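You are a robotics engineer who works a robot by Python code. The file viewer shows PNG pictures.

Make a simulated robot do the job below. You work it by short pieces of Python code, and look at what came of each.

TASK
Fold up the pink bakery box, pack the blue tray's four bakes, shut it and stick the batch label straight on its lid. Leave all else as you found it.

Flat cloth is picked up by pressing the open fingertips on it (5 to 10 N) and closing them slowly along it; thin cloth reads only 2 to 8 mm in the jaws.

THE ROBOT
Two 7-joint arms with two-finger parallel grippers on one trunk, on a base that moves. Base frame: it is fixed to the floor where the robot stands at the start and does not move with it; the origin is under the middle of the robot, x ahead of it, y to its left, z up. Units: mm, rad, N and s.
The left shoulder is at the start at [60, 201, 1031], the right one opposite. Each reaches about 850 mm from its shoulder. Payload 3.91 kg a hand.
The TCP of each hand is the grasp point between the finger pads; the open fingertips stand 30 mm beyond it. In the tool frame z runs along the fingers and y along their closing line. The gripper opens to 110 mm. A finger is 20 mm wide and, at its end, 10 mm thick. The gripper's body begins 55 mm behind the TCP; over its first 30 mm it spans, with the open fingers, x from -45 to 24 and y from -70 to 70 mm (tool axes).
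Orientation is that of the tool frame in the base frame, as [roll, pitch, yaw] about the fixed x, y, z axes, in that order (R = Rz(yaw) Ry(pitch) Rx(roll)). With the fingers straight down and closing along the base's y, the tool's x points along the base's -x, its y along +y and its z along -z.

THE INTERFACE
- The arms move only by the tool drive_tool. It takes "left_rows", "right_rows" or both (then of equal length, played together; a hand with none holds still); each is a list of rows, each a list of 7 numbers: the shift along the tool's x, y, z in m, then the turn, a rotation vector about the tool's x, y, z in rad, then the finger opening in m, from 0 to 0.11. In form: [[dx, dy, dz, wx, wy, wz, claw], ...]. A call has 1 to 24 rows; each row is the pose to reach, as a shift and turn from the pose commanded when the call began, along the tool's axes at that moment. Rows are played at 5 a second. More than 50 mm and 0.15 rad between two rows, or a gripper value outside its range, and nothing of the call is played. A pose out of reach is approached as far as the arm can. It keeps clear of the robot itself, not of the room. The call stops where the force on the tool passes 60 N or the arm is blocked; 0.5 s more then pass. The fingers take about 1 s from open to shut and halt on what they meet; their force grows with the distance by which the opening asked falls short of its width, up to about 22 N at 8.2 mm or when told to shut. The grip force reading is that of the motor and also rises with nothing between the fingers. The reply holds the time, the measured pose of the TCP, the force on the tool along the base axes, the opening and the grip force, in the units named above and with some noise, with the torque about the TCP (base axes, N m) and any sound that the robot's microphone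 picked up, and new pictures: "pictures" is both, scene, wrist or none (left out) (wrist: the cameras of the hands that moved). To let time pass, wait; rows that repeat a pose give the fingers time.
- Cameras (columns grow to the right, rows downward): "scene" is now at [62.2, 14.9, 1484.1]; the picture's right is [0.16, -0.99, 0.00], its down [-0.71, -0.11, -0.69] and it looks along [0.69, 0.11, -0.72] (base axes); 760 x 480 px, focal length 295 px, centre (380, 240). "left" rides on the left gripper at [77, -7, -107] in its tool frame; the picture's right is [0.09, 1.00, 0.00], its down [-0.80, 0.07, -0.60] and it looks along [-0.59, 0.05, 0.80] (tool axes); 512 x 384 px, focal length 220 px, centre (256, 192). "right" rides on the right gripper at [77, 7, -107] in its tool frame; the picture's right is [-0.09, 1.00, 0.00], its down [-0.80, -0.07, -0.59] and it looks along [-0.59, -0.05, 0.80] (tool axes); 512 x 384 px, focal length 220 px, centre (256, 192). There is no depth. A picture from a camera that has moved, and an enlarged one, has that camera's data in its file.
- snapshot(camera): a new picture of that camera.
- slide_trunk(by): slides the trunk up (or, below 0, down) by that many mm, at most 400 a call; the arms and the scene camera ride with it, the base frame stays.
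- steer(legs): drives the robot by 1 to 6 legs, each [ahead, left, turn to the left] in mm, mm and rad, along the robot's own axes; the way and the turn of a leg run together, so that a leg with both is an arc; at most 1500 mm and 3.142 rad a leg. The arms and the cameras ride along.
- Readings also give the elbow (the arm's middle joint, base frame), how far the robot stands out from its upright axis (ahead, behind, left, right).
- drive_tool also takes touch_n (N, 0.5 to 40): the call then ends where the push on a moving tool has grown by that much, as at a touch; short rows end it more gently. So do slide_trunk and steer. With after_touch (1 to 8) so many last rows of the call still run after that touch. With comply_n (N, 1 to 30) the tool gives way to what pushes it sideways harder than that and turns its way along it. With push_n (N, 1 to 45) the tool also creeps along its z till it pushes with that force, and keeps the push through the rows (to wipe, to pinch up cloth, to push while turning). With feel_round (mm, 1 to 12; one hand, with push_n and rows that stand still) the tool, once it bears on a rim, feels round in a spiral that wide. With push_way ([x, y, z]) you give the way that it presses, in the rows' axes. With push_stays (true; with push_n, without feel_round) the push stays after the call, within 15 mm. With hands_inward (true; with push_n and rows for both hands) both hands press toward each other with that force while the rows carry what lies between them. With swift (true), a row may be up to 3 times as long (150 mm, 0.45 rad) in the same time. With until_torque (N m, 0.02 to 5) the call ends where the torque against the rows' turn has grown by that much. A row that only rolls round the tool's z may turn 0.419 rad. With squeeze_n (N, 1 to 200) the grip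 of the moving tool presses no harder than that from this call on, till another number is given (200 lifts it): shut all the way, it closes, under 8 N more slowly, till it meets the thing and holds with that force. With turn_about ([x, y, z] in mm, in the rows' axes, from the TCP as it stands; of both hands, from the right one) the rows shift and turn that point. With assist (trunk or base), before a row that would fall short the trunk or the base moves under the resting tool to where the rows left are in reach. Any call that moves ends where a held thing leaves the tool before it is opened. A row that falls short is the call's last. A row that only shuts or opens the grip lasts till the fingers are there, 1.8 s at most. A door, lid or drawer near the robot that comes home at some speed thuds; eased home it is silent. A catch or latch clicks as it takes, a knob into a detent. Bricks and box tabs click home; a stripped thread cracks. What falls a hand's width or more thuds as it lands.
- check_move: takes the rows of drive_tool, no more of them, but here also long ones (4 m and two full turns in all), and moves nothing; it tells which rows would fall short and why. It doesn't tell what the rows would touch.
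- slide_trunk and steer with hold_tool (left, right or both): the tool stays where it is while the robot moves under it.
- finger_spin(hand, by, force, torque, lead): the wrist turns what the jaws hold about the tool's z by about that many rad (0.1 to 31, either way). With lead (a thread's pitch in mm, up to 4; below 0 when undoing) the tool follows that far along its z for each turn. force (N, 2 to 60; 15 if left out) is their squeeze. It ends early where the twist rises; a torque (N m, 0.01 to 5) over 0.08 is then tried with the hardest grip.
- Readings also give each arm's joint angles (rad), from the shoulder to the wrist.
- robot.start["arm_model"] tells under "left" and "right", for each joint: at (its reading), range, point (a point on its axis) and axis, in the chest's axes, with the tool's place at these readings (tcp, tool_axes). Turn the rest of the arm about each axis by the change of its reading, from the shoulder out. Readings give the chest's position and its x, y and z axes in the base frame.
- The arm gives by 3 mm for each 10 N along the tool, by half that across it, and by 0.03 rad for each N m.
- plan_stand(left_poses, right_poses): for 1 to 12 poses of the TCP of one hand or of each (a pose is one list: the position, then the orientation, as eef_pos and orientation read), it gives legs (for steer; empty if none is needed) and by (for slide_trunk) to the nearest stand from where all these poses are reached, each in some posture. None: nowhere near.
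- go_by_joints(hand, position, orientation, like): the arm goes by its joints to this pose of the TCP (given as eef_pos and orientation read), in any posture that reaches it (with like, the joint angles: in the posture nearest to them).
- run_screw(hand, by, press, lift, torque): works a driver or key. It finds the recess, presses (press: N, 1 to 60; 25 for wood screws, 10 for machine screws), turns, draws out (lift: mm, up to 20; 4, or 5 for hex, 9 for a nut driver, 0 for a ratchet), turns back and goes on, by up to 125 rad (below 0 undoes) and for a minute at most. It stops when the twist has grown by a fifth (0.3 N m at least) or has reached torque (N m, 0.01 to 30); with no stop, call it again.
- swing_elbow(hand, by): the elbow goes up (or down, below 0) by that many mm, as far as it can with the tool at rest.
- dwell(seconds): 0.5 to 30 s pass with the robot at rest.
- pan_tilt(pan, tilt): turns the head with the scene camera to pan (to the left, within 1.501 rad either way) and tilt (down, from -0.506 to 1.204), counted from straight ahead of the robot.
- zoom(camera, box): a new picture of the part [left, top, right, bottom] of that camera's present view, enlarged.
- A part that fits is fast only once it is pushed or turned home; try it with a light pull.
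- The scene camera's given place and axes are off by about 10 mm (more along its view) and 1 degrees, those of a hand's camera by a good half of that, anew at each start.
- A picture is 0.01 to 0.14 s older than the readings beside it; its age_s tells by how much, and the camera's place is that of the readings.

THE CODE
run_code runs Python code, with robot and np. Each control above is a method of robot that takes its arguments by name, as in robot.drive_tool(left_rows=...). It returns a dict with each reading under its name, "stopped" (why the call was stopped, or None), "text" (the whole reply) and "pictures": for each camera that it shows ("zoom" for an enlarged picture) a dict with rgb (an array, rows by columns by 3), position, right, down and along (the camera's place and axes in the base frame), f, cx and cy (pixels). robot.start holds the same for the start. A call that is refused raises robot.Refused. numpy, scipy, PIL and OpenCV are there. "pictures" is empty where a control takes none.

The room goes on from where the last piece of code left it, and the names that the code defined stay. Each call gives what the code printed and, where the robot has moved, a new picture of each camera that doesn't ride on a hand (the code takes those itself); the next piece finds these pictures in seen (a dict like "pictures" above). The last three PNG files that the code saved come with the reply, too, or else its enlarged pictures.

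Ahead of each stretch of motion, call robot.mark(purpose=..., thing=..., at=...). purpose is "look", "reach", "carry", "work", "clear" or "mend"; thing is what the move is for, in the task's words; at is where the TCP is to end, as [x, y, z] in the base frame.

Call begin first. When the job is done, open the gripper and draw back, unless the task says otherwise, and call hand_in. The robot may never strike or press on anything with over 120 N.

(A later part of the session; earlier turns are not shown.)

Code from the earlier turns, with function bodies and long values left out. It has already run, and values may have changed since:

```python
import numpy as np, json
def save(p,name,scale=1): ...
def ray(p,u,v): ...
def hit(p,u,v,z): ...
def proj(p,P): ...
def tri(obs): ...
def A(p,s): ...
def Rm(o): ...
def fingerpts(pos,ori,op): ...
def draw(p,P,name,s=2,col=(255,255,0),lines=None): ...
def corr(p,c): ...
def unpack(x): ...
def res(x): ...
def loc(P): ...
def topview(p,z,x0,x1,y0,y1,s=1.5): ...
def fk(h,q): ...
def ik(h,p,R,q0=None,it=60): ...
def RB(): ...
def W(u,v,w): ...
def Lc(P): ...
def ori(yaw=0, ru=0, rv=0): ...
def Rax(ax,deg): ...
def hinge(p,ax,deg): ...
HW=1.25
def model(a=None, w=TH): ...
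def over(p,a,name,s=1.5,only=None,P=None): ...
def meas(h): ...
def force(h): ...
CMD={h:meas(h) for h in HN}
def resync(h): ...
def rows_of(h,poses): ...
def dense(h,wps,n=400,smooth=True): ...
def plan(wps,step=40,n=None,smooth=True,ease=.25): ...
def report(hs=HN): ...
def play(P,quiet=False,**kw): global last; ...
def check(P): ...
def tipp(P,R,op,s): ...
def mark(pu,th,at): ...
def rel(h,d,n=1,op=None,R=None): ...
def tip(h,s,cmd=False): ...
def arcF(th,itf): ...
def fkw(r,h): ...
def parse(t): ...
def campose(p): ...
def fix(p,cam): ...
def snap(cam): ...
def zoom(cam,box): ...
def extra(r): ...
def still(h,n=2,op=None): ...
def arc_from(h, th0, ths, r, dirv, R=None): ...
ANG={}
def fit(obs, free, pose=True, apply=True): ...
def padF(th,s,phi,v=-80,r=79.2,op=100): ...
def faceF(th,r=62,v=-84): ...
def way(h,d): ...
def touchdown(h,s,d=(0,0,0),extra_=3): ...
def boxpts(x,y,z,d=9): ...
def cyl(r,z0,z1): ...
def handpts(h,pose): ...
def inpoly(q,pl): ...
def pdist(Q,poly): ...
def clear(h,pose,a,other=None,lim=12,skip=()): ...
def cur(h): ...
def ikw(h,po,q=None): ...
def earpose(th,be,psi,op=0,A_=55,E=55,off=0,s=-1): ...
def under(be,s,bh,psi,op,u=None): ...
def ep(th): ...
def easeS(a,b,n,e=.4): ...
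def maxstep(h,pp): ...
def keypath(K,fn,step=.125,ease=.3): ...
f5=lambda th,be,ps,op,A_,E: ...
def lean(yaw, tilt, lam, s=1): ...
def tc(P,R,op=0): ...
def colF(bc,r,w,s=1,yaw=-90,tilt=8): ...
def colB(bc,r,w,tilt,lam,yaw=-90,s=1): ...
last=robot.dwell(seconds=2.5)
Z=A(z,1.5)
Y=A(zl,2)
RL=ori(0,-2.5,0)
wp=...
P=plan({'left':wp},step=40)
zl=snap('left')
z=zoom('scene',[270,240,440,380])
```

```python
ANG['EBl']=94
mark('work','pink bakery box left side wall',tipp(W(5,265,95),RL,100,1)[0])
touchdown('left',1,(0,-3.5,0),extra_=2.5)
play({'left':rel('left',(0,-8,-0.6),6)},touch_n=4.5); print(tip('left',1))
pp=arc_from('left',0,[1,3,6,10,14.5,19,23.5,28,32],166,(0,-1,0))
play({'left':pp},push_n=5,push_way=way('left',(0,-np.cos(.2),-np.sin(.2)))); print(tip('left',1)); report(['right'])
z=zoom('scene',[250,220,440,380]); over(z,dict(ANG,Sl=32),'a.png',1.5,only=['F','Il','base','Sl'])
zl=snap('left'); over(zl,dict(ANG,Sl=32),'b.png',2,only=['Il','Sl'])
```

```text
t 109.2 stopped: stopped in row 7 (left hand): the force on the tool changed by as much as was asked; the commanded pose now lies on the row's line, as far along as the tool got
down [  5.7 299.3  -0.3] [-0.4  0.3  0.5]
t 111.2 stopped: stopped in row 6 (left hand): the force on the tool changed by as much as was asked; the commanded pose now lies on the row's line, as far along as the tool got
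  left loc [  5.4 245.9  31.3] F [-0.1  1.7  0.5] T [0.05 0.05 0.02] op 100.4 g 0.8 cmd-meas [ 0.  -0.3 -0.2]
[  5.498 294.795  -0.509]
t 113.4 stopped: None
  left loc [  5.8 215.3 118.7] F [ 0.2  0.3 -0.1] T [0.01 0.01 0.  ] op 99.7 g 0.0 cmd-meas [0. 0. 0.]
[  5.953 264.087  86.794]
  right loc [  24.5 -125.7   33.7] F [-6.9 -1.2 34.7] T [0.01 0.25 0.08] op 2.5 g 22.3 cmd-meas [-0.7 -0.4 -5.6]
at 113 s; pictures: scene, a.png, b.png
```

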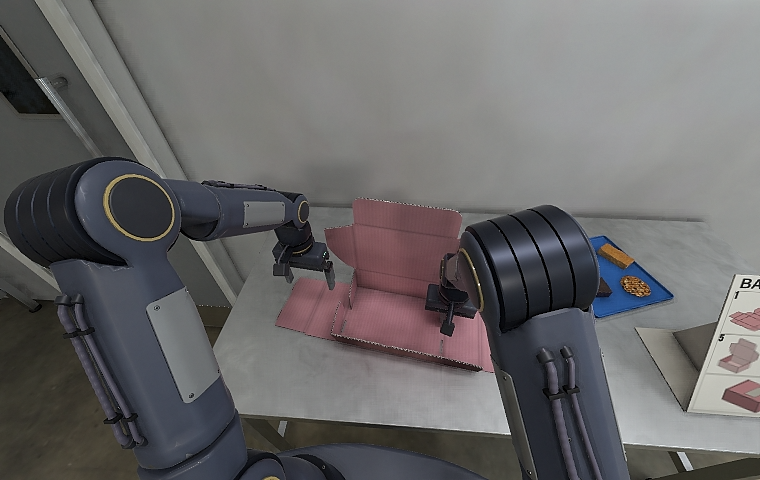

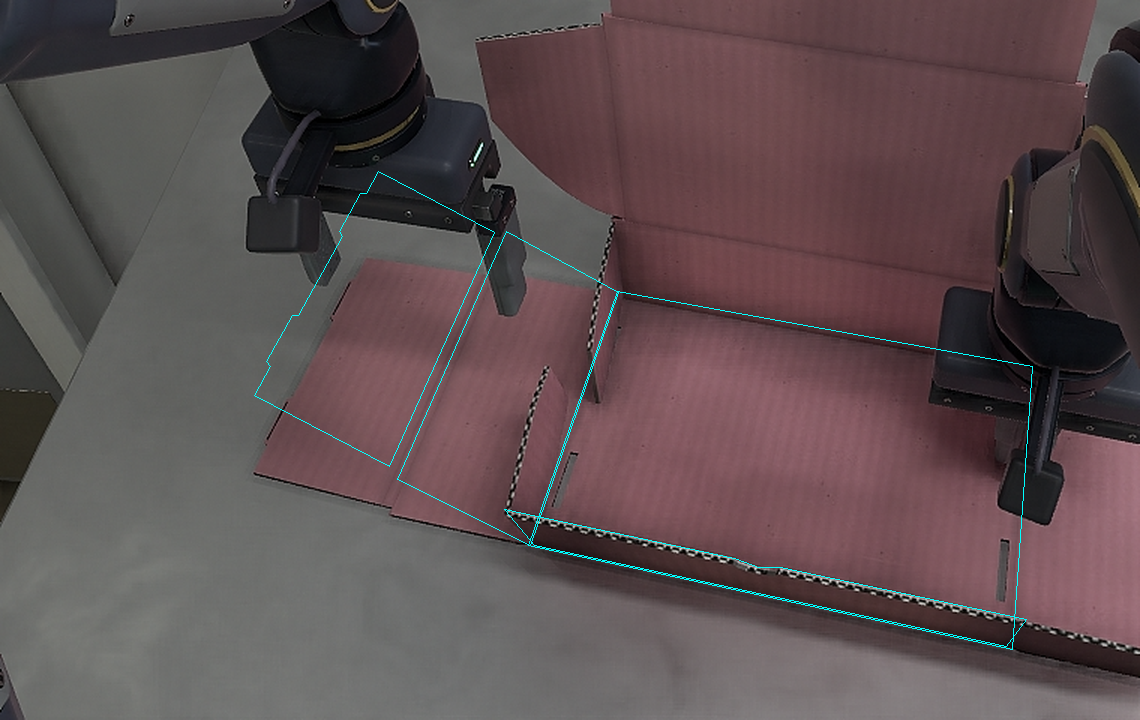

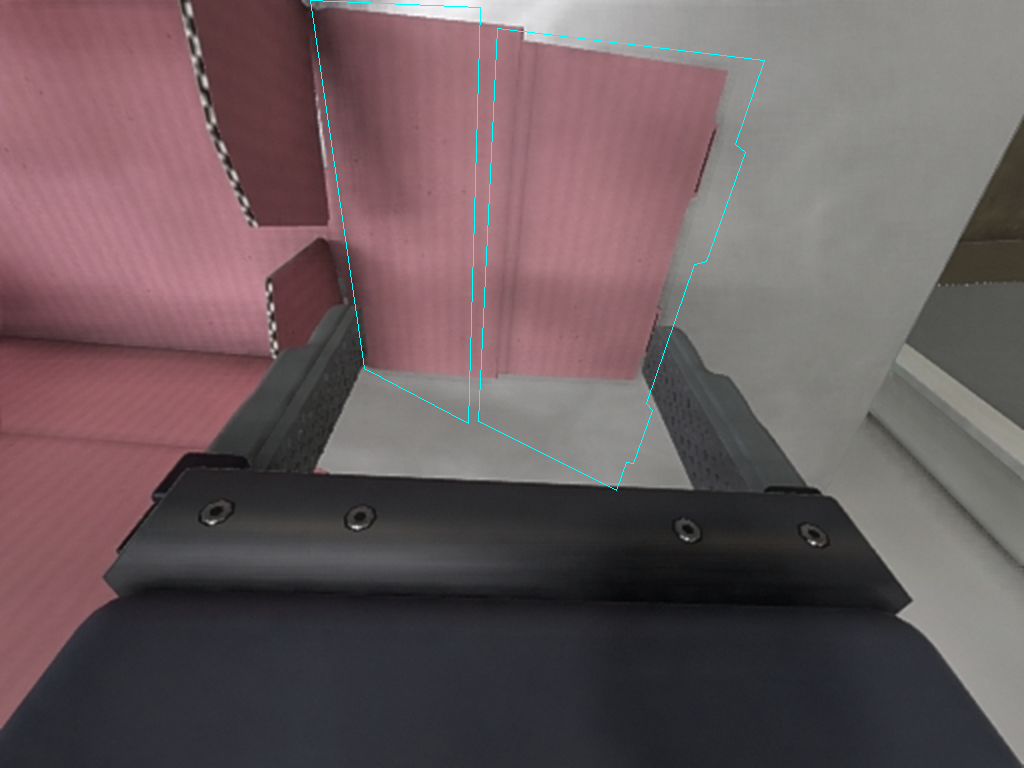

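```python
Z=A(z,1.5); Y=A(zl,2)
fit([(*Y(726,71),'Il',1),(*Y(634,378),'Il',10),(*Y(523,27),'Sl',1),(*Y(497,377),'Sl',2),(*Z(254,472),'Il',1),(*Z(364,260),'Il',10),(*Z(392,514),'Sl',1),(*Z(574,453),'slotl-1',(0,3)),(*Z(1005,540),'slotr-1',(0,3)),(*Z(1001,600),'slotr-1',(1,2))],['Sl','Il'])
print(model(ANG)['Il'][[1,10]])
z=zoom('scene',[265,290,335,345]); over(z,dict(ANG,Sl=0,Il=0),'a.png',1.5,only=['Il','Sl'])
zl=zoom('left',[290,20,400,110]); over(zl,dict(ANG,Sl=0,Il=0),'b.png',2,only=['Il','Sl'])
```

```text
shift [ 0.8  0.3 -0.1] {'Sl': -2.2, 'Il': 1.8} res [1.3 0.6 0.6 0.3 1.4 3.  1.3 1.4 0.9 0.4]
[[-79.    294.945  -1.43 ]
 [ 79.    294.945  -1.43 ]]
at 113 s; pictures: a.png, b.png
```

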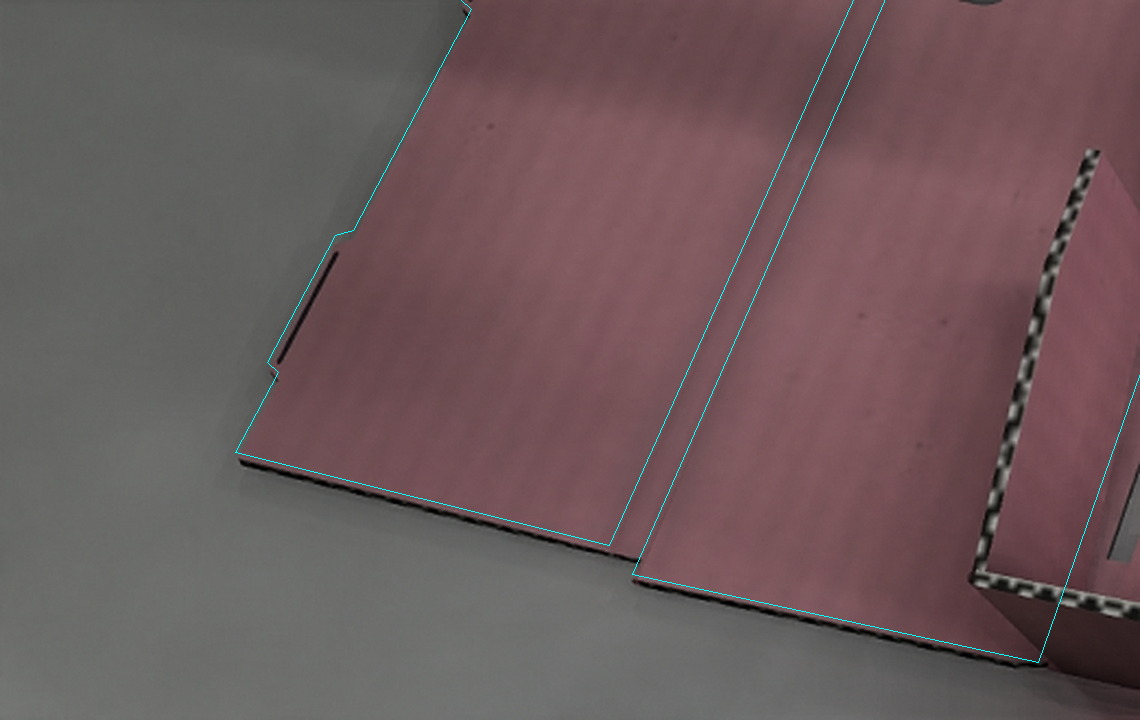

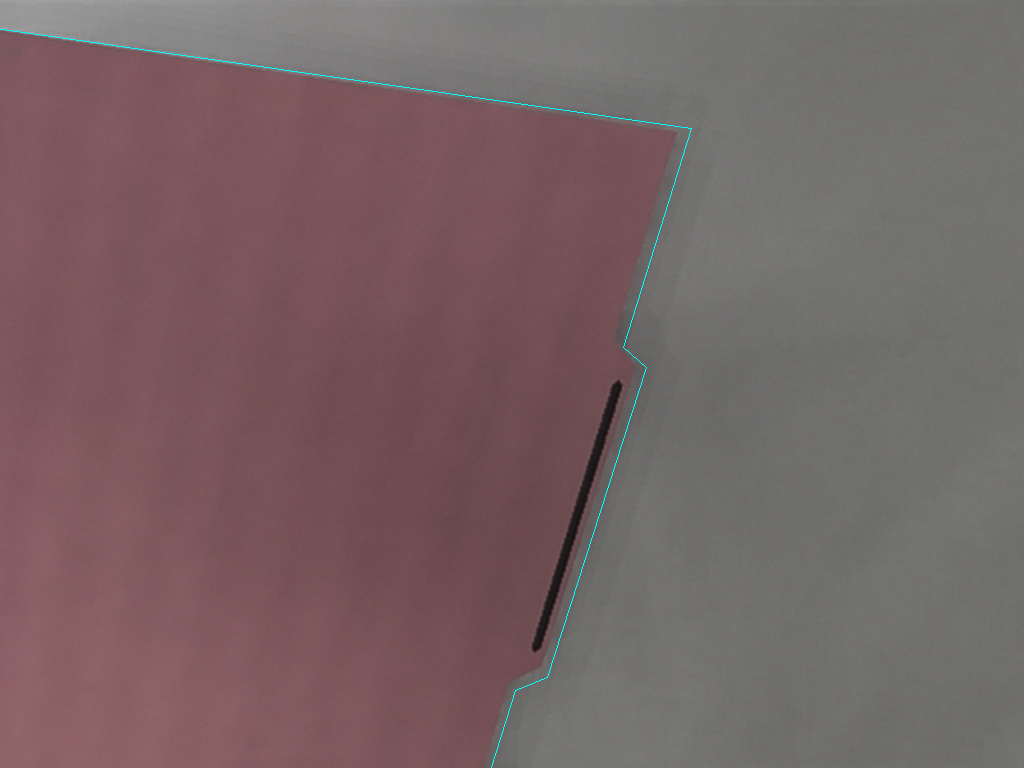

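```python
ANG.update(Sl=0,Il=0); resync('left')
mark('mend','pink bakery box left side wall',tipp(W(10,299,0),RL,100,1)[0])
P=plan({'left':[tipp(W(9,296,35),RL,100,1),tipp(W(10,300,4),RL,100,1)]},step=28)
play(P,quiet=True); print(tip('left',1))
touchdown('left',1,(0,298.5-tip('left',1)[1],0),extra_=2.5)
pp=rel('left',(0,-3,-0.4),2)
play({'left':pp+[pp[-1]]*4},push_n=8.5,push_way=way('left',(0,-1,0))); print(tip('left',1))
z=zoom('left',[270,120,390,210]); save(z,'b.png',2)
```

```text
[ 10.095 298.2     3.45 ]
t 116.4 stopped: stopped in row 5 (left hand): the force on the tool changed by as much as was asked; the commanded pose now lies on the row's line, as far along as the tool got
down [  7.7 299.    1.4] [0.  0.  0.5]
t 117.7 stopped: None
  | left_mean force: [1.92, 8.18, -0.04]
  | right_mean force: [-7.92, -1.11, 34.62]
  left loc [  9.1 245.4  31.7] F [ 0.8  8.4 -0.5] T [ 0.29 -0.08 -0.01] op 101.8 g 4.2 cmd-meas [-0.1 -1.3  0.1]
[  8.762 294.376   0.087]
at 118 s; pictures: scene, b.png
```

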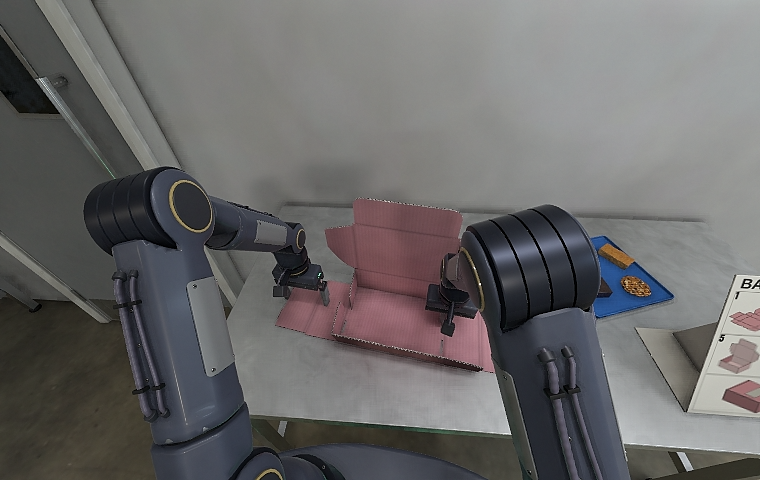

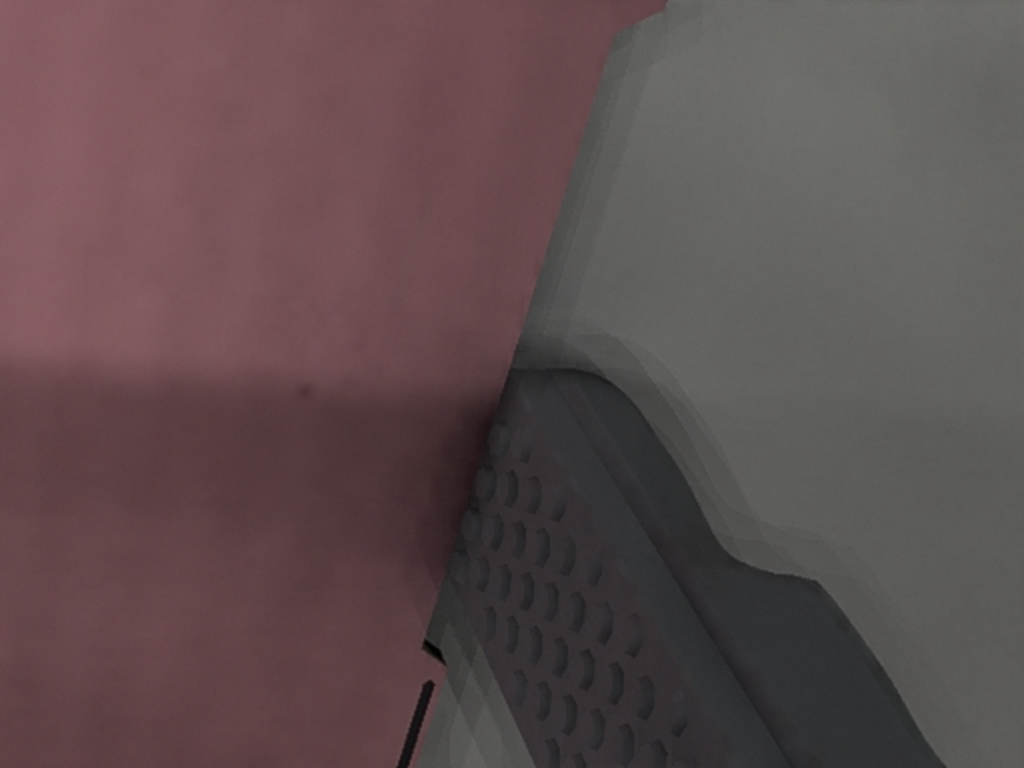

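```python
pp=arc_from('left',0,[.5,1.4,2.7,4.3,6.2,8.3,10.6,13,15.4,17.6,19.3,20],166,(0,-1,0))
mark('work','pink bakery box left side wall',pp[-1][0])
play({'left':pp},push_n=8.5,push_way=way('left',(0,-1,-.12))); print(tip('left',1))
z=zoom('scene',[250,220,440,380]); over(z,dict(ANG,Sl=20),'a.png',1.5,only=['F','Il','base','Sl'])
zl=snap('left'); over(zl,dict(ANG,Sl=20),'b.png',2,only=['Il','Sl'])
```

```text
t 120.5 stopped: None
  left loc [  8.3 226.5  88.6] F [ 1.1 -0.   0.2] T [ 0.03 -0.04  0.  ] op 99.8 g 0.0 cmd-meas [0. 0. 0.]
[  7.987 275.073  56.353]
at 121 s; pictures: scene, a.png, b.png
```

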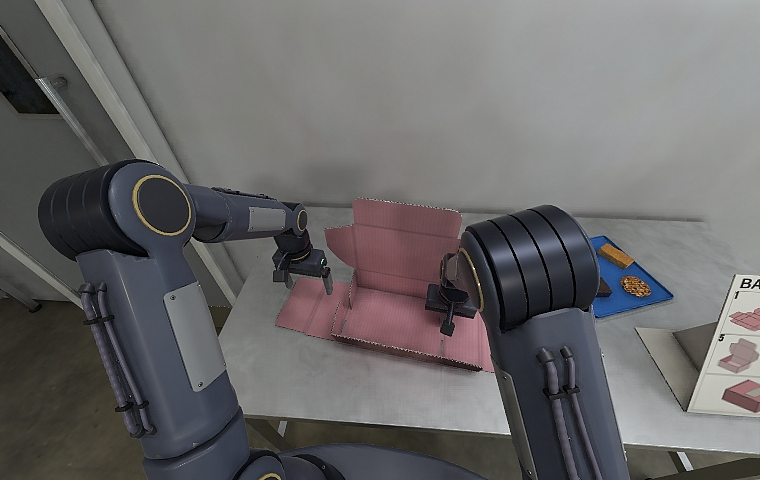

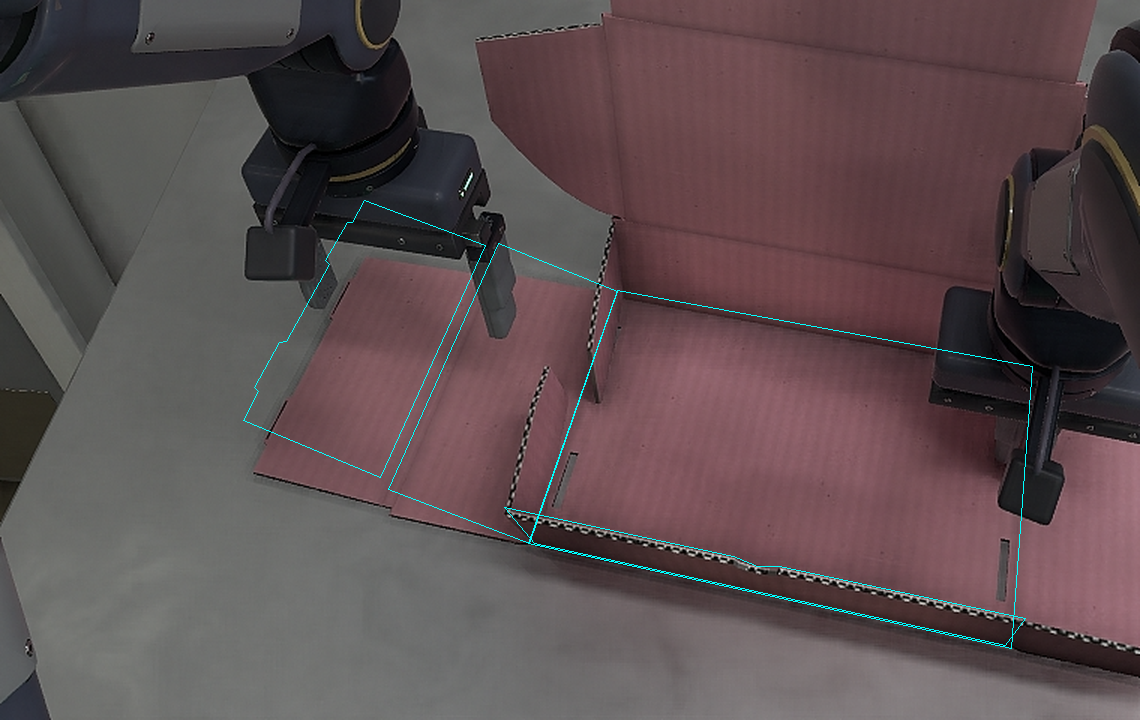

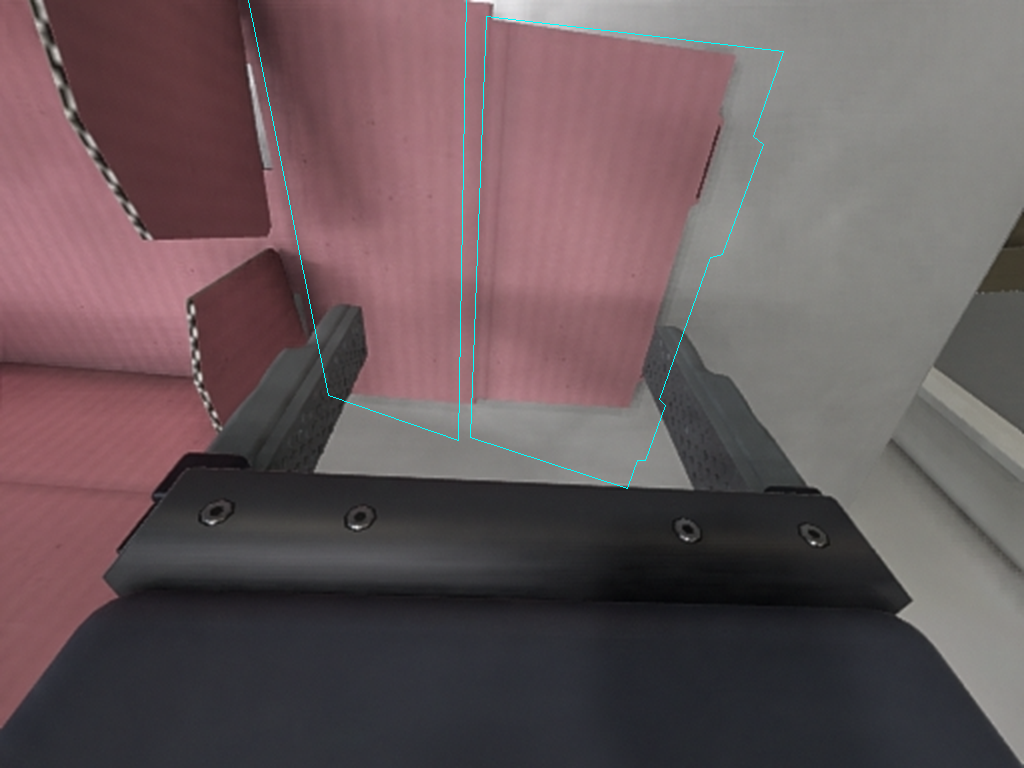

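```python
resync('left'); resync('right')
pR,RR=meas('right'); print(Lc(pR),Lc(CMD['right'][0]))
def rollpose(p,R,deg,piv,op=0):
    Q=RB()@Rax('x',deg)@RB().T; c=W(*piv); return (c+Q@(p-c),Q@R,op)
R35=ori(0,-35,0)
P=plan({'left':[tc((2,290,72),ori(0,-16,0),40),tc((0,322,45),ori(0,-30,0),0),tc((0,318,12),R35,0)]},step=36)
n=len(P['left']); pUp=pR+[0,0,0.6]
rr=[(CMD['right'][0]+(pUp-CMD['right'][0])*(i+1)/3,RR,0) for i in range(3)]+[rollpose(pUp,RR,d,(0,-137,0)) for d in easeS(0,5,n-3)]
P['right']=rr; check(P)
mark('mend','pink bakery box left side wall',P['left'][-1][0])
play(P)
z=zoom('scene',[250,220,500,400]); over(z,ANG,'a.png',1.5,only=['F','Il','base','Sl'])
zl=snap('left'); over(zl,ANG,'b.png',2,only=['Il','Sl'])
```

```text
[  24.218 -126.156   33.7  ] [  25.899 -125.856   23.669]
7 rows; every row is in reach
t 123.0 stopped: None
  left loc [ -1.1 334.3  37.6] F [0.  0.  0.5] T [0.01 0.01 0.02] op 0.1 g 16.6 cmd-meas [ 1.1  0.9 -1. ]
  right loc [  24.8 -129.2   35.9] F [2.  2.1 9. ] T [-0.96  0.11 -0.04] op 2.6 g 22.2 cmd-meas [-0.6  0.  -0.8]
at 123 s; pictures: scene, a.png, b.png
```

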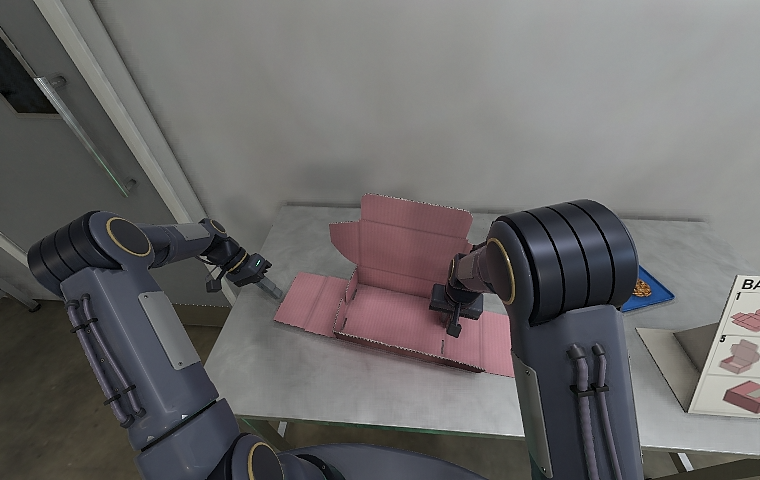

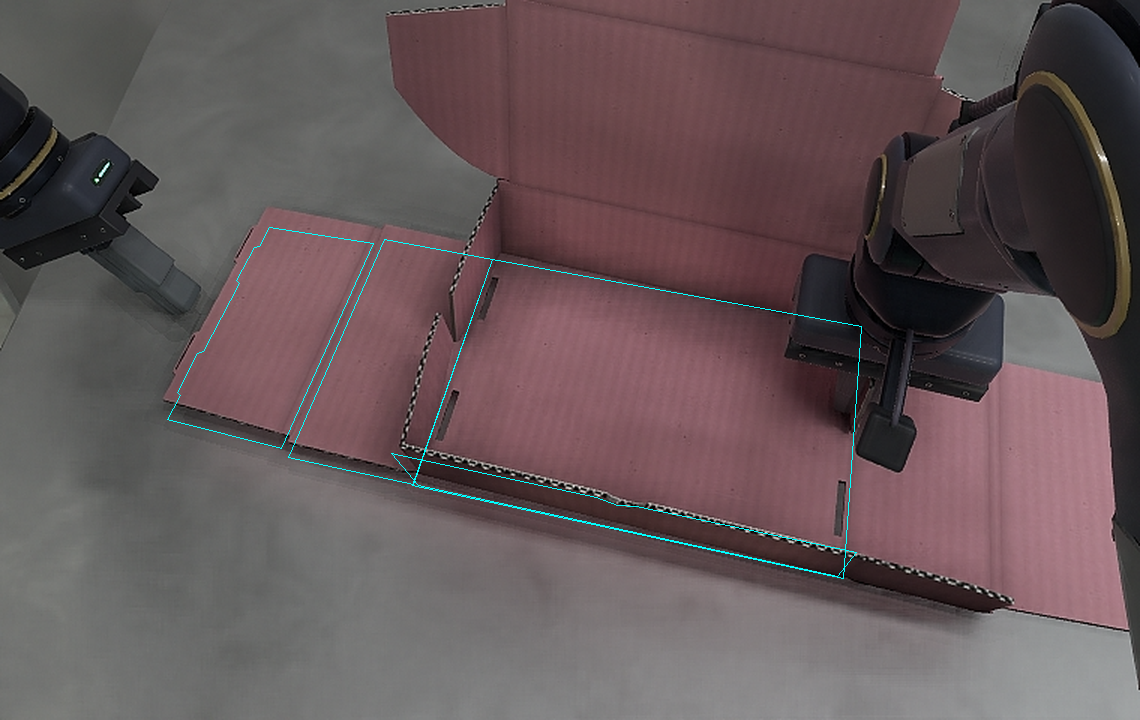

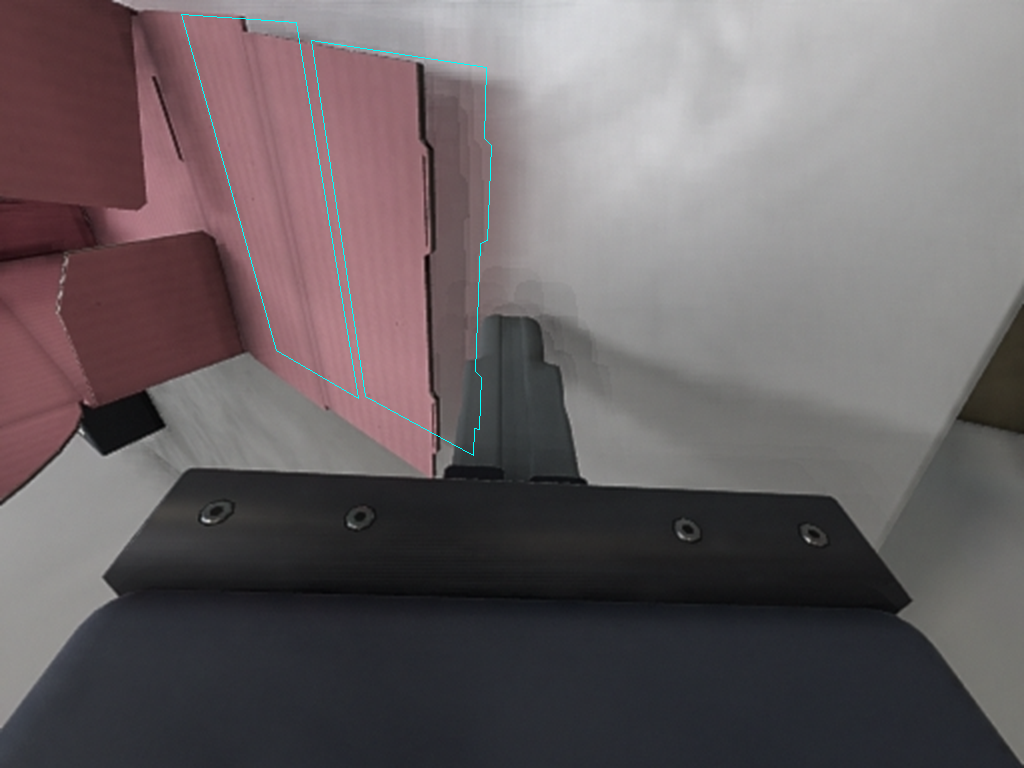

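```python
Z=A(z,1.5); Y=A(zl,2)
for o in ([Z(164,398),Y(418,64)],[Z(252,229),Y(433,452)],[Z(288,440),Y(243,16)]):
    P_,e_=tri(o); print(Lc(P_).round(1),e_)
print(tip('left',1))
```

```text
[-77.8 291.4  27.1] [0.8, 0.8]
[ 57.  292.9  28.5] [0.2, 0.2]
[-85.1 207.4  21.3] [1.1, 1.1]
[ -1.132 317.072  13.038]
at 123 s; pictures: none, as the robot has not moved
```

```python
resync('left')
pl=plan({'left':[tc((0,305,9.5),R35),tc((0,291,9.5),R35)]},n=3)['left']
pr=still('right',3)+[rollpose(pUp,RR,d,(0,-137,0)) for d in easeS(5,0,4)]
pl+=[tc((0,290.5,9.5+k),R35) for k in (.5,1,1.5,2)]
mark('reach','pink bakery box left side wall',pl[-1][0])
play({'left':pl,'right':pr})
mark('work','pink bakery box back wall (hold upright)',pR)
play({'right':still('right',2)},push_n=30,push_stays=True)
z=zoom('scene',[250,220,500,400]); over(z,dict(ANG,Sl=9),'a.png',1.5,only=['F','Il','base','Sl'])
zl=snap('left'); over(zl,dict(ANG,Sl=9),'b.png',2,only=['Il','Sl'])
```

```text
t 124.8 stopped: None
  left loc [  2.2 309.5  34.3] F [-0.3  1.7 -0.4] T [0.04 0.03 0.01] op 0.1 g 17.3 cmd-meas [-2.2 -1.8  1.8]
  right loc [  24.9 -127.8   33. ] F [-1.9 -3.4 10.1] T [-0.01  0.13 -0.14] op 2.4 g 21.5 cmd-meas [-0.7  1.6  1.3]
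t 125.7 stopped: None
  | left_mean force: [1.47, 1.36, -0.59]
  | right_mean force: [-4.08, -4.01, 22.45]
  right loc [  24.9 -127.7   32.9] F [-3.9 -4.9 27.8] T [-0.08  0.2  -0.09] op 2.4 g 22.0 cmd-meas [ 1.1  0.7 -8.3]
at 126 s; pictures: scene, a.png, b.png
```

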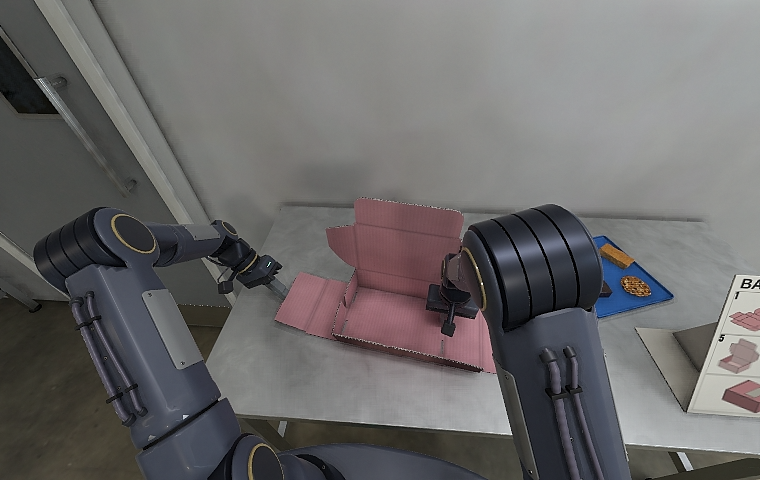

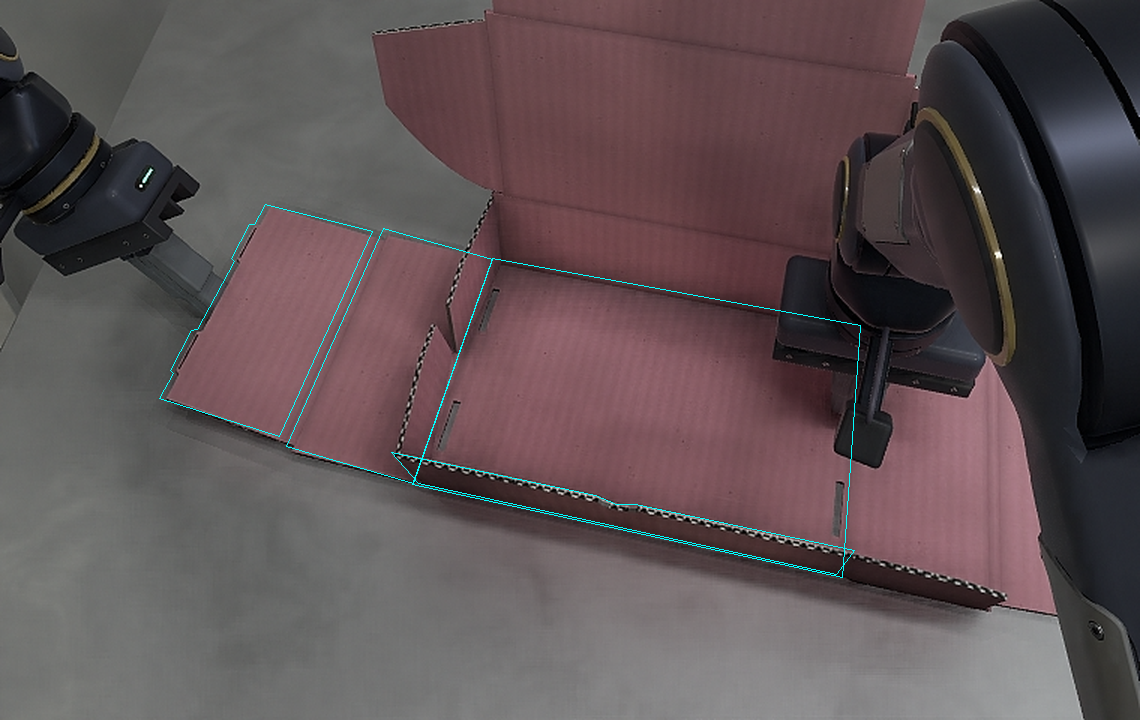

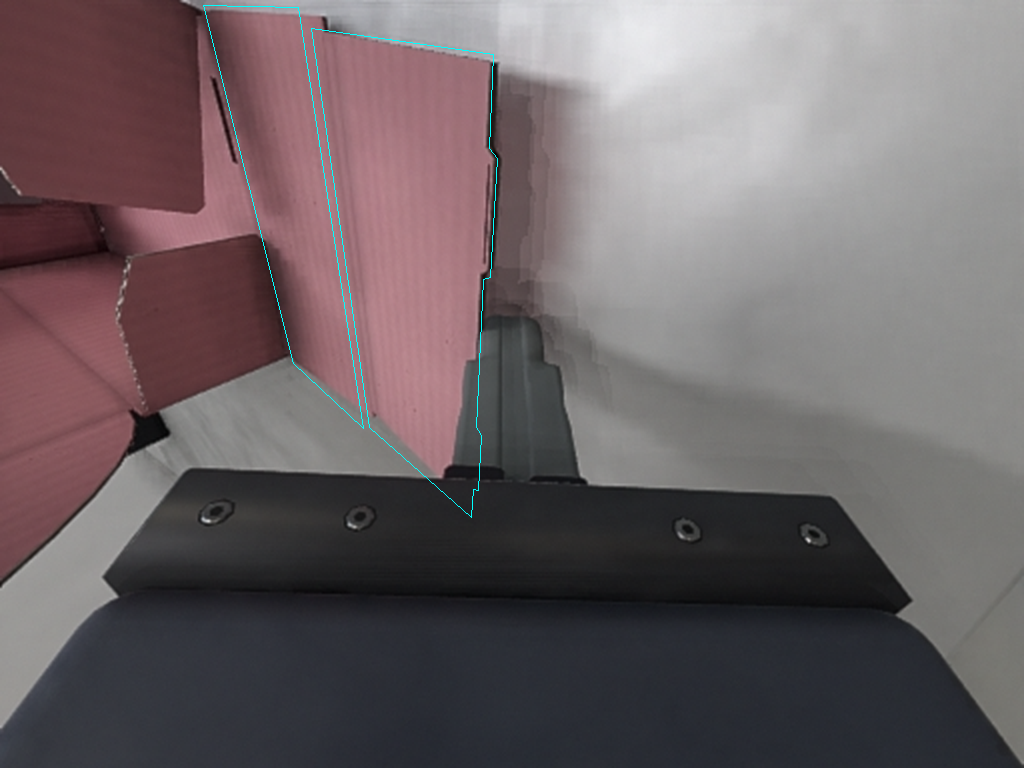

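```python
Z=A(z,1.5); Y=A(zl,2); ANG.update(Sl=5,Il=5)
fit([(*Z(456,402),'slotl-1',(0,3)),(*Z(442,449),'slotl-1',(1,2)),(*Z(497,289),'slotl1',(1,2)),(*Z(840,482),'slotr-1',(0,3)),(*Z(837,534),'slotr-1',(1,2)),(*Z(166,399),'Il',1),(*Y(490,61),'Il',1),(*Y(322,16),'Sl',1),(*Z(290,450),'Sl',1)],['Sl','Il'])
def raiseS(al,s_,phi,ch,side=1,op=0,u=0):
    a,f=np.radians([al,phi]); Cn=np.array([129+ch*np.cos(a)+1.25*np.sin(a),HW+ch*np.sin(a)-1.25*np.cos(a)])
    T=Cn-s_*np.array([np.sin(f),np.cos(f)])+(10+op/2)*np.array([np.cos(f),-np.sin(f)])
    return tc((u,side*T[0],T[1]),ori(0,-side*phi,0),op)
resync('left'); print(tip('left',1), Lc(raiseS(8,9,35,165.5)[0]), Lc(CMD['left'][0]))
pp,ks=keypath([(8,9,35,165.5),(16,14,35,164),(28,20,34,161),(45,24,27,159),(65,25,14,158),(85,25,3,158)],raiseS,step=.085,ease=.35)
print(len(pp),maxstep('left',pp)); check({'left':pp})
mark('work','pink bakery box left side wall',pp[-1][0])
play({'left':pp}); report(['right'])
a=dict(ANG,Sl=75,Il=20)
z=zoom('scene',[250,200,500,400]); over(z,a,'a.png',1.5,only=['F','Il','base','Sl'])
zl=snap('left'); over(zl,a,'b.png',2,only=['Il','Sl'])
zr=snap('right'); over(zr,a,'c.png',2,only=['Il','Sl'])
```

```text
shift [-0.3 -2.3 -0.3] {'Sl': 3.1, 'Il': 10.6} res [0.7 1.2 0.5 0.7 0.7 0.3 0.5 0.6 1.3]
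[  0.045 293.213   8.59 ] [ -0.    313.3    34.512] [  0.063 310.512  33.1  ]
12 (np.float64(24.49857960704103), 0.08021515402367138)
12 rows; every row is in reach
t 128.5 stopped: None
  left loc [ -1.4 154.1 165.5] F [-0.5  0.6  1.1] T [ 0.    0.03 -0.02] op 0.1 g 16.6 cmd-meas [ 1.4  0.1 -2.5]
  right loc [  26.  -124.1   33.5] F [-3.5 -2.  29.3] T [-0.22  0.32 -0.17] op 2.6 g 21.8 cmd-meas [ 0.6 -0.4 -8.9]
at 128 s; pictures: scene, a.png, b.png, c.png
```

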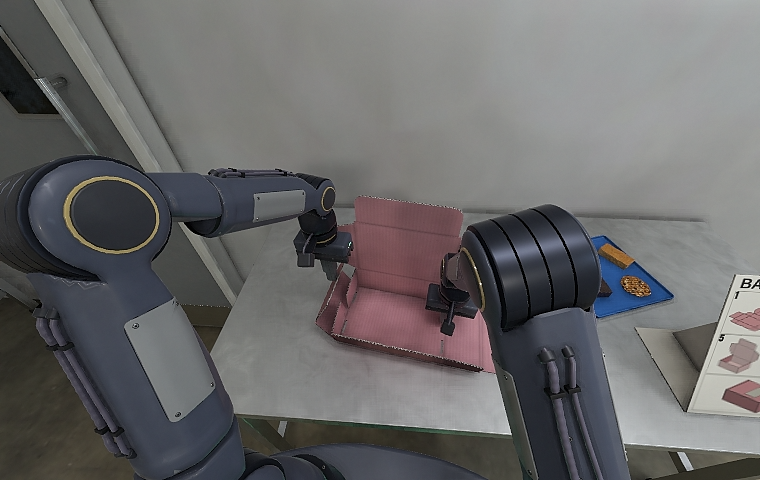

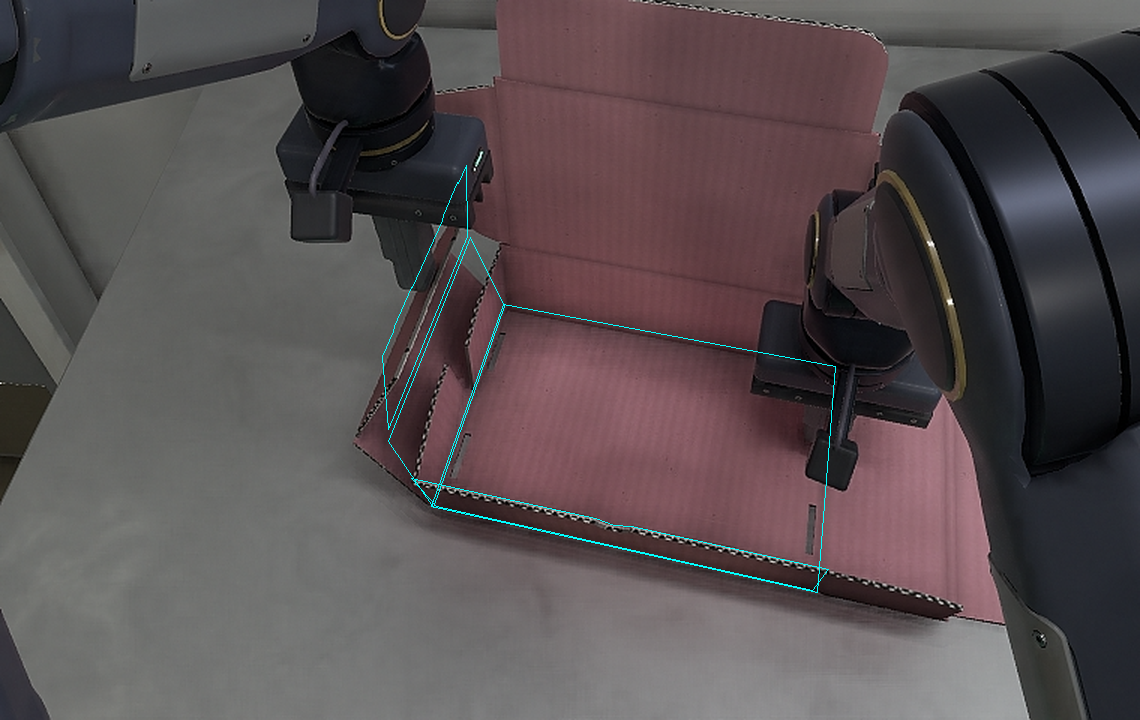

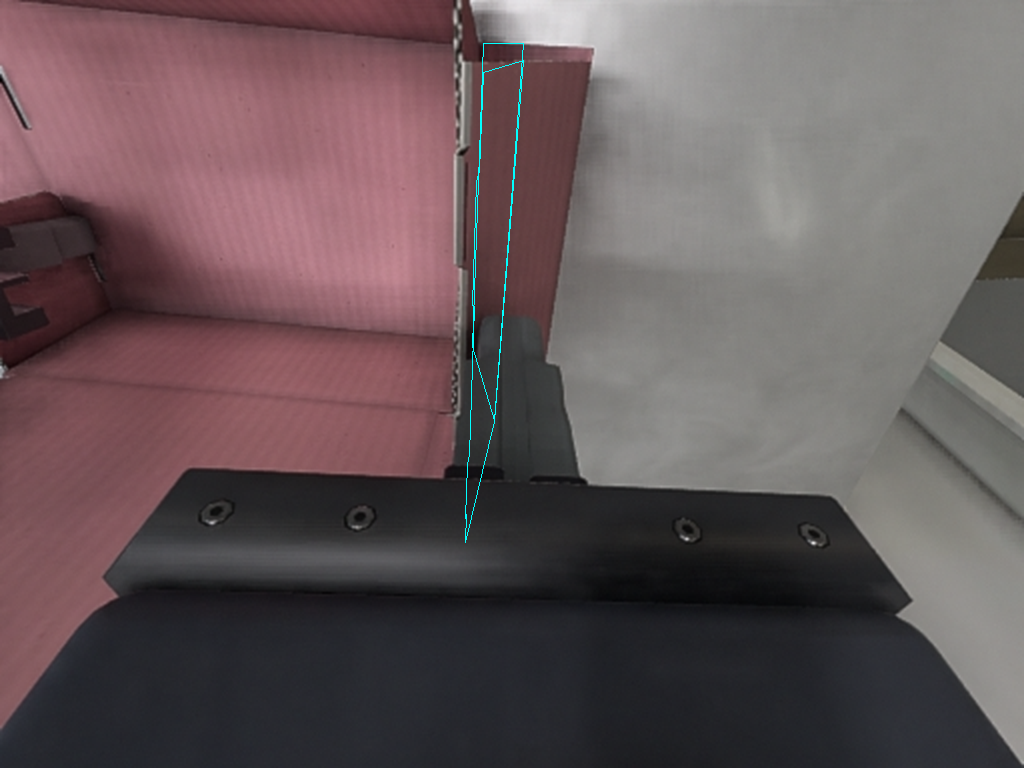

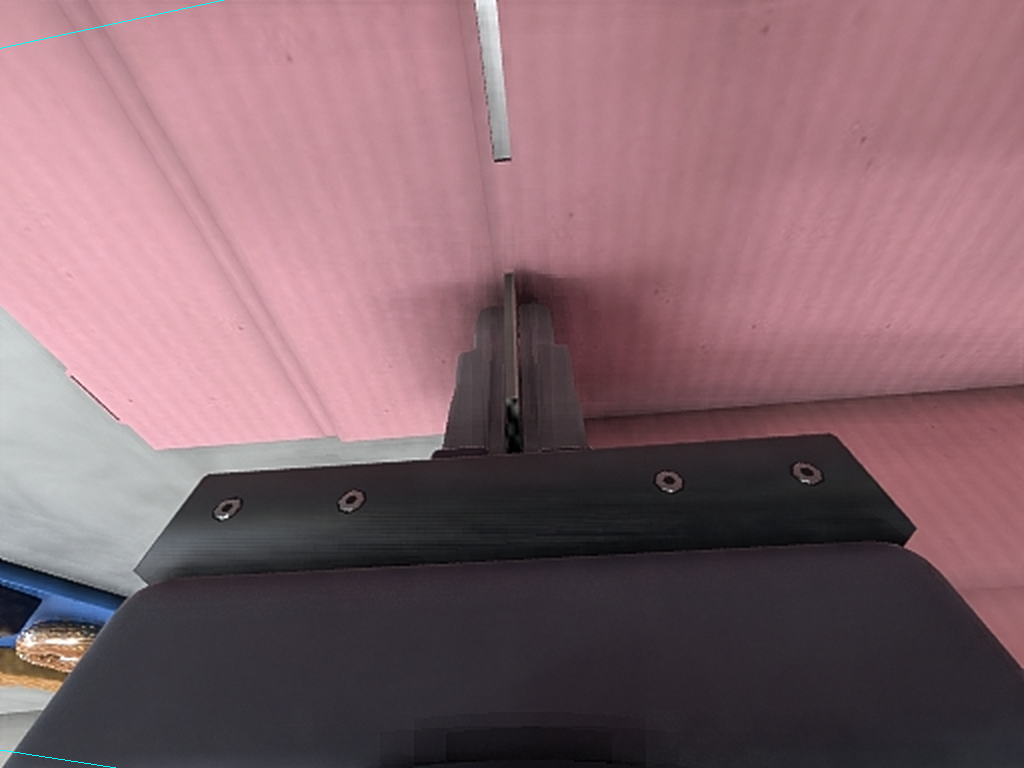

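```python
Z=A(z,1.5); Y=A(zl,2); ANG.update(Sl=57,Il=60)
fit([(*Z(468,434),'slotl-1',(0,3)),(*Z(813,505),'slotr-1',(0,3)),(*Z(810,553),'slotr-1',(1,2)),(*Z(354,443),'Sl',1),(*Y(593,48),'Sl',1),(*Y(459,153),'Il',3),(*Y(458,266),'Il',4),(*Z(415,481),'F',5)],['Sl','Il','F'])
def innerF(v,w,op,side=1,u=0):   # v,w: the inner finger's back tip edge
    return tc((u,side*(v+10+op/2),w),ori(0),op)
resync('left')
pp,ks=keypath([(142,134,0),(124,128,14),(105,120,36),(88,111,60),(74,102,80),(67,95,86)],innerF,step=.04,ease=.3)
print(len(pp),maxstep('left',pp)); mark('work','pink bakery box left inner wall',pp[-1][0])
play({'left':pp+[pp[-1]]}); report(['right'])
a=dict(ANG,Sl=88,Il=80)
z=zoom('scene',[280,230,440,370]); over(z,a,'a.png',1.5,only=['F','Il','Sl'])
zl=snap('left'); over(zl,a,'b.png',2,only=['Il','Sl'])
```

```text
shift [-0.5 -0.4  0.3] {'Sl': 54.9, 'Il': 63.4, 'F': 75.0} res [0.3 0.8 0.3 1.1 0.2 0.8 0.4 1.4]
6 (np.float64(10.839494779491394), 0.049801703315786316)
t 130.0 stopped: None
  left loc [  0.4 116.  126.6] F [-1.1 -3.8  8.7] T [-0.59  0.06 -0.08] op 87.5 g 2.1 cmd-meas [-0.4  4.  -1.6]
  right loc [  25.9 -123.8   33.5] F [-2.2  0.1 28.9] T [-0.11  0.31 -0.15] op 2.6 g 21.6 cmd-meas [ 0.5 -0.4 -8.9]
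at 130 s; pictures: scene, a.png, b.png
```

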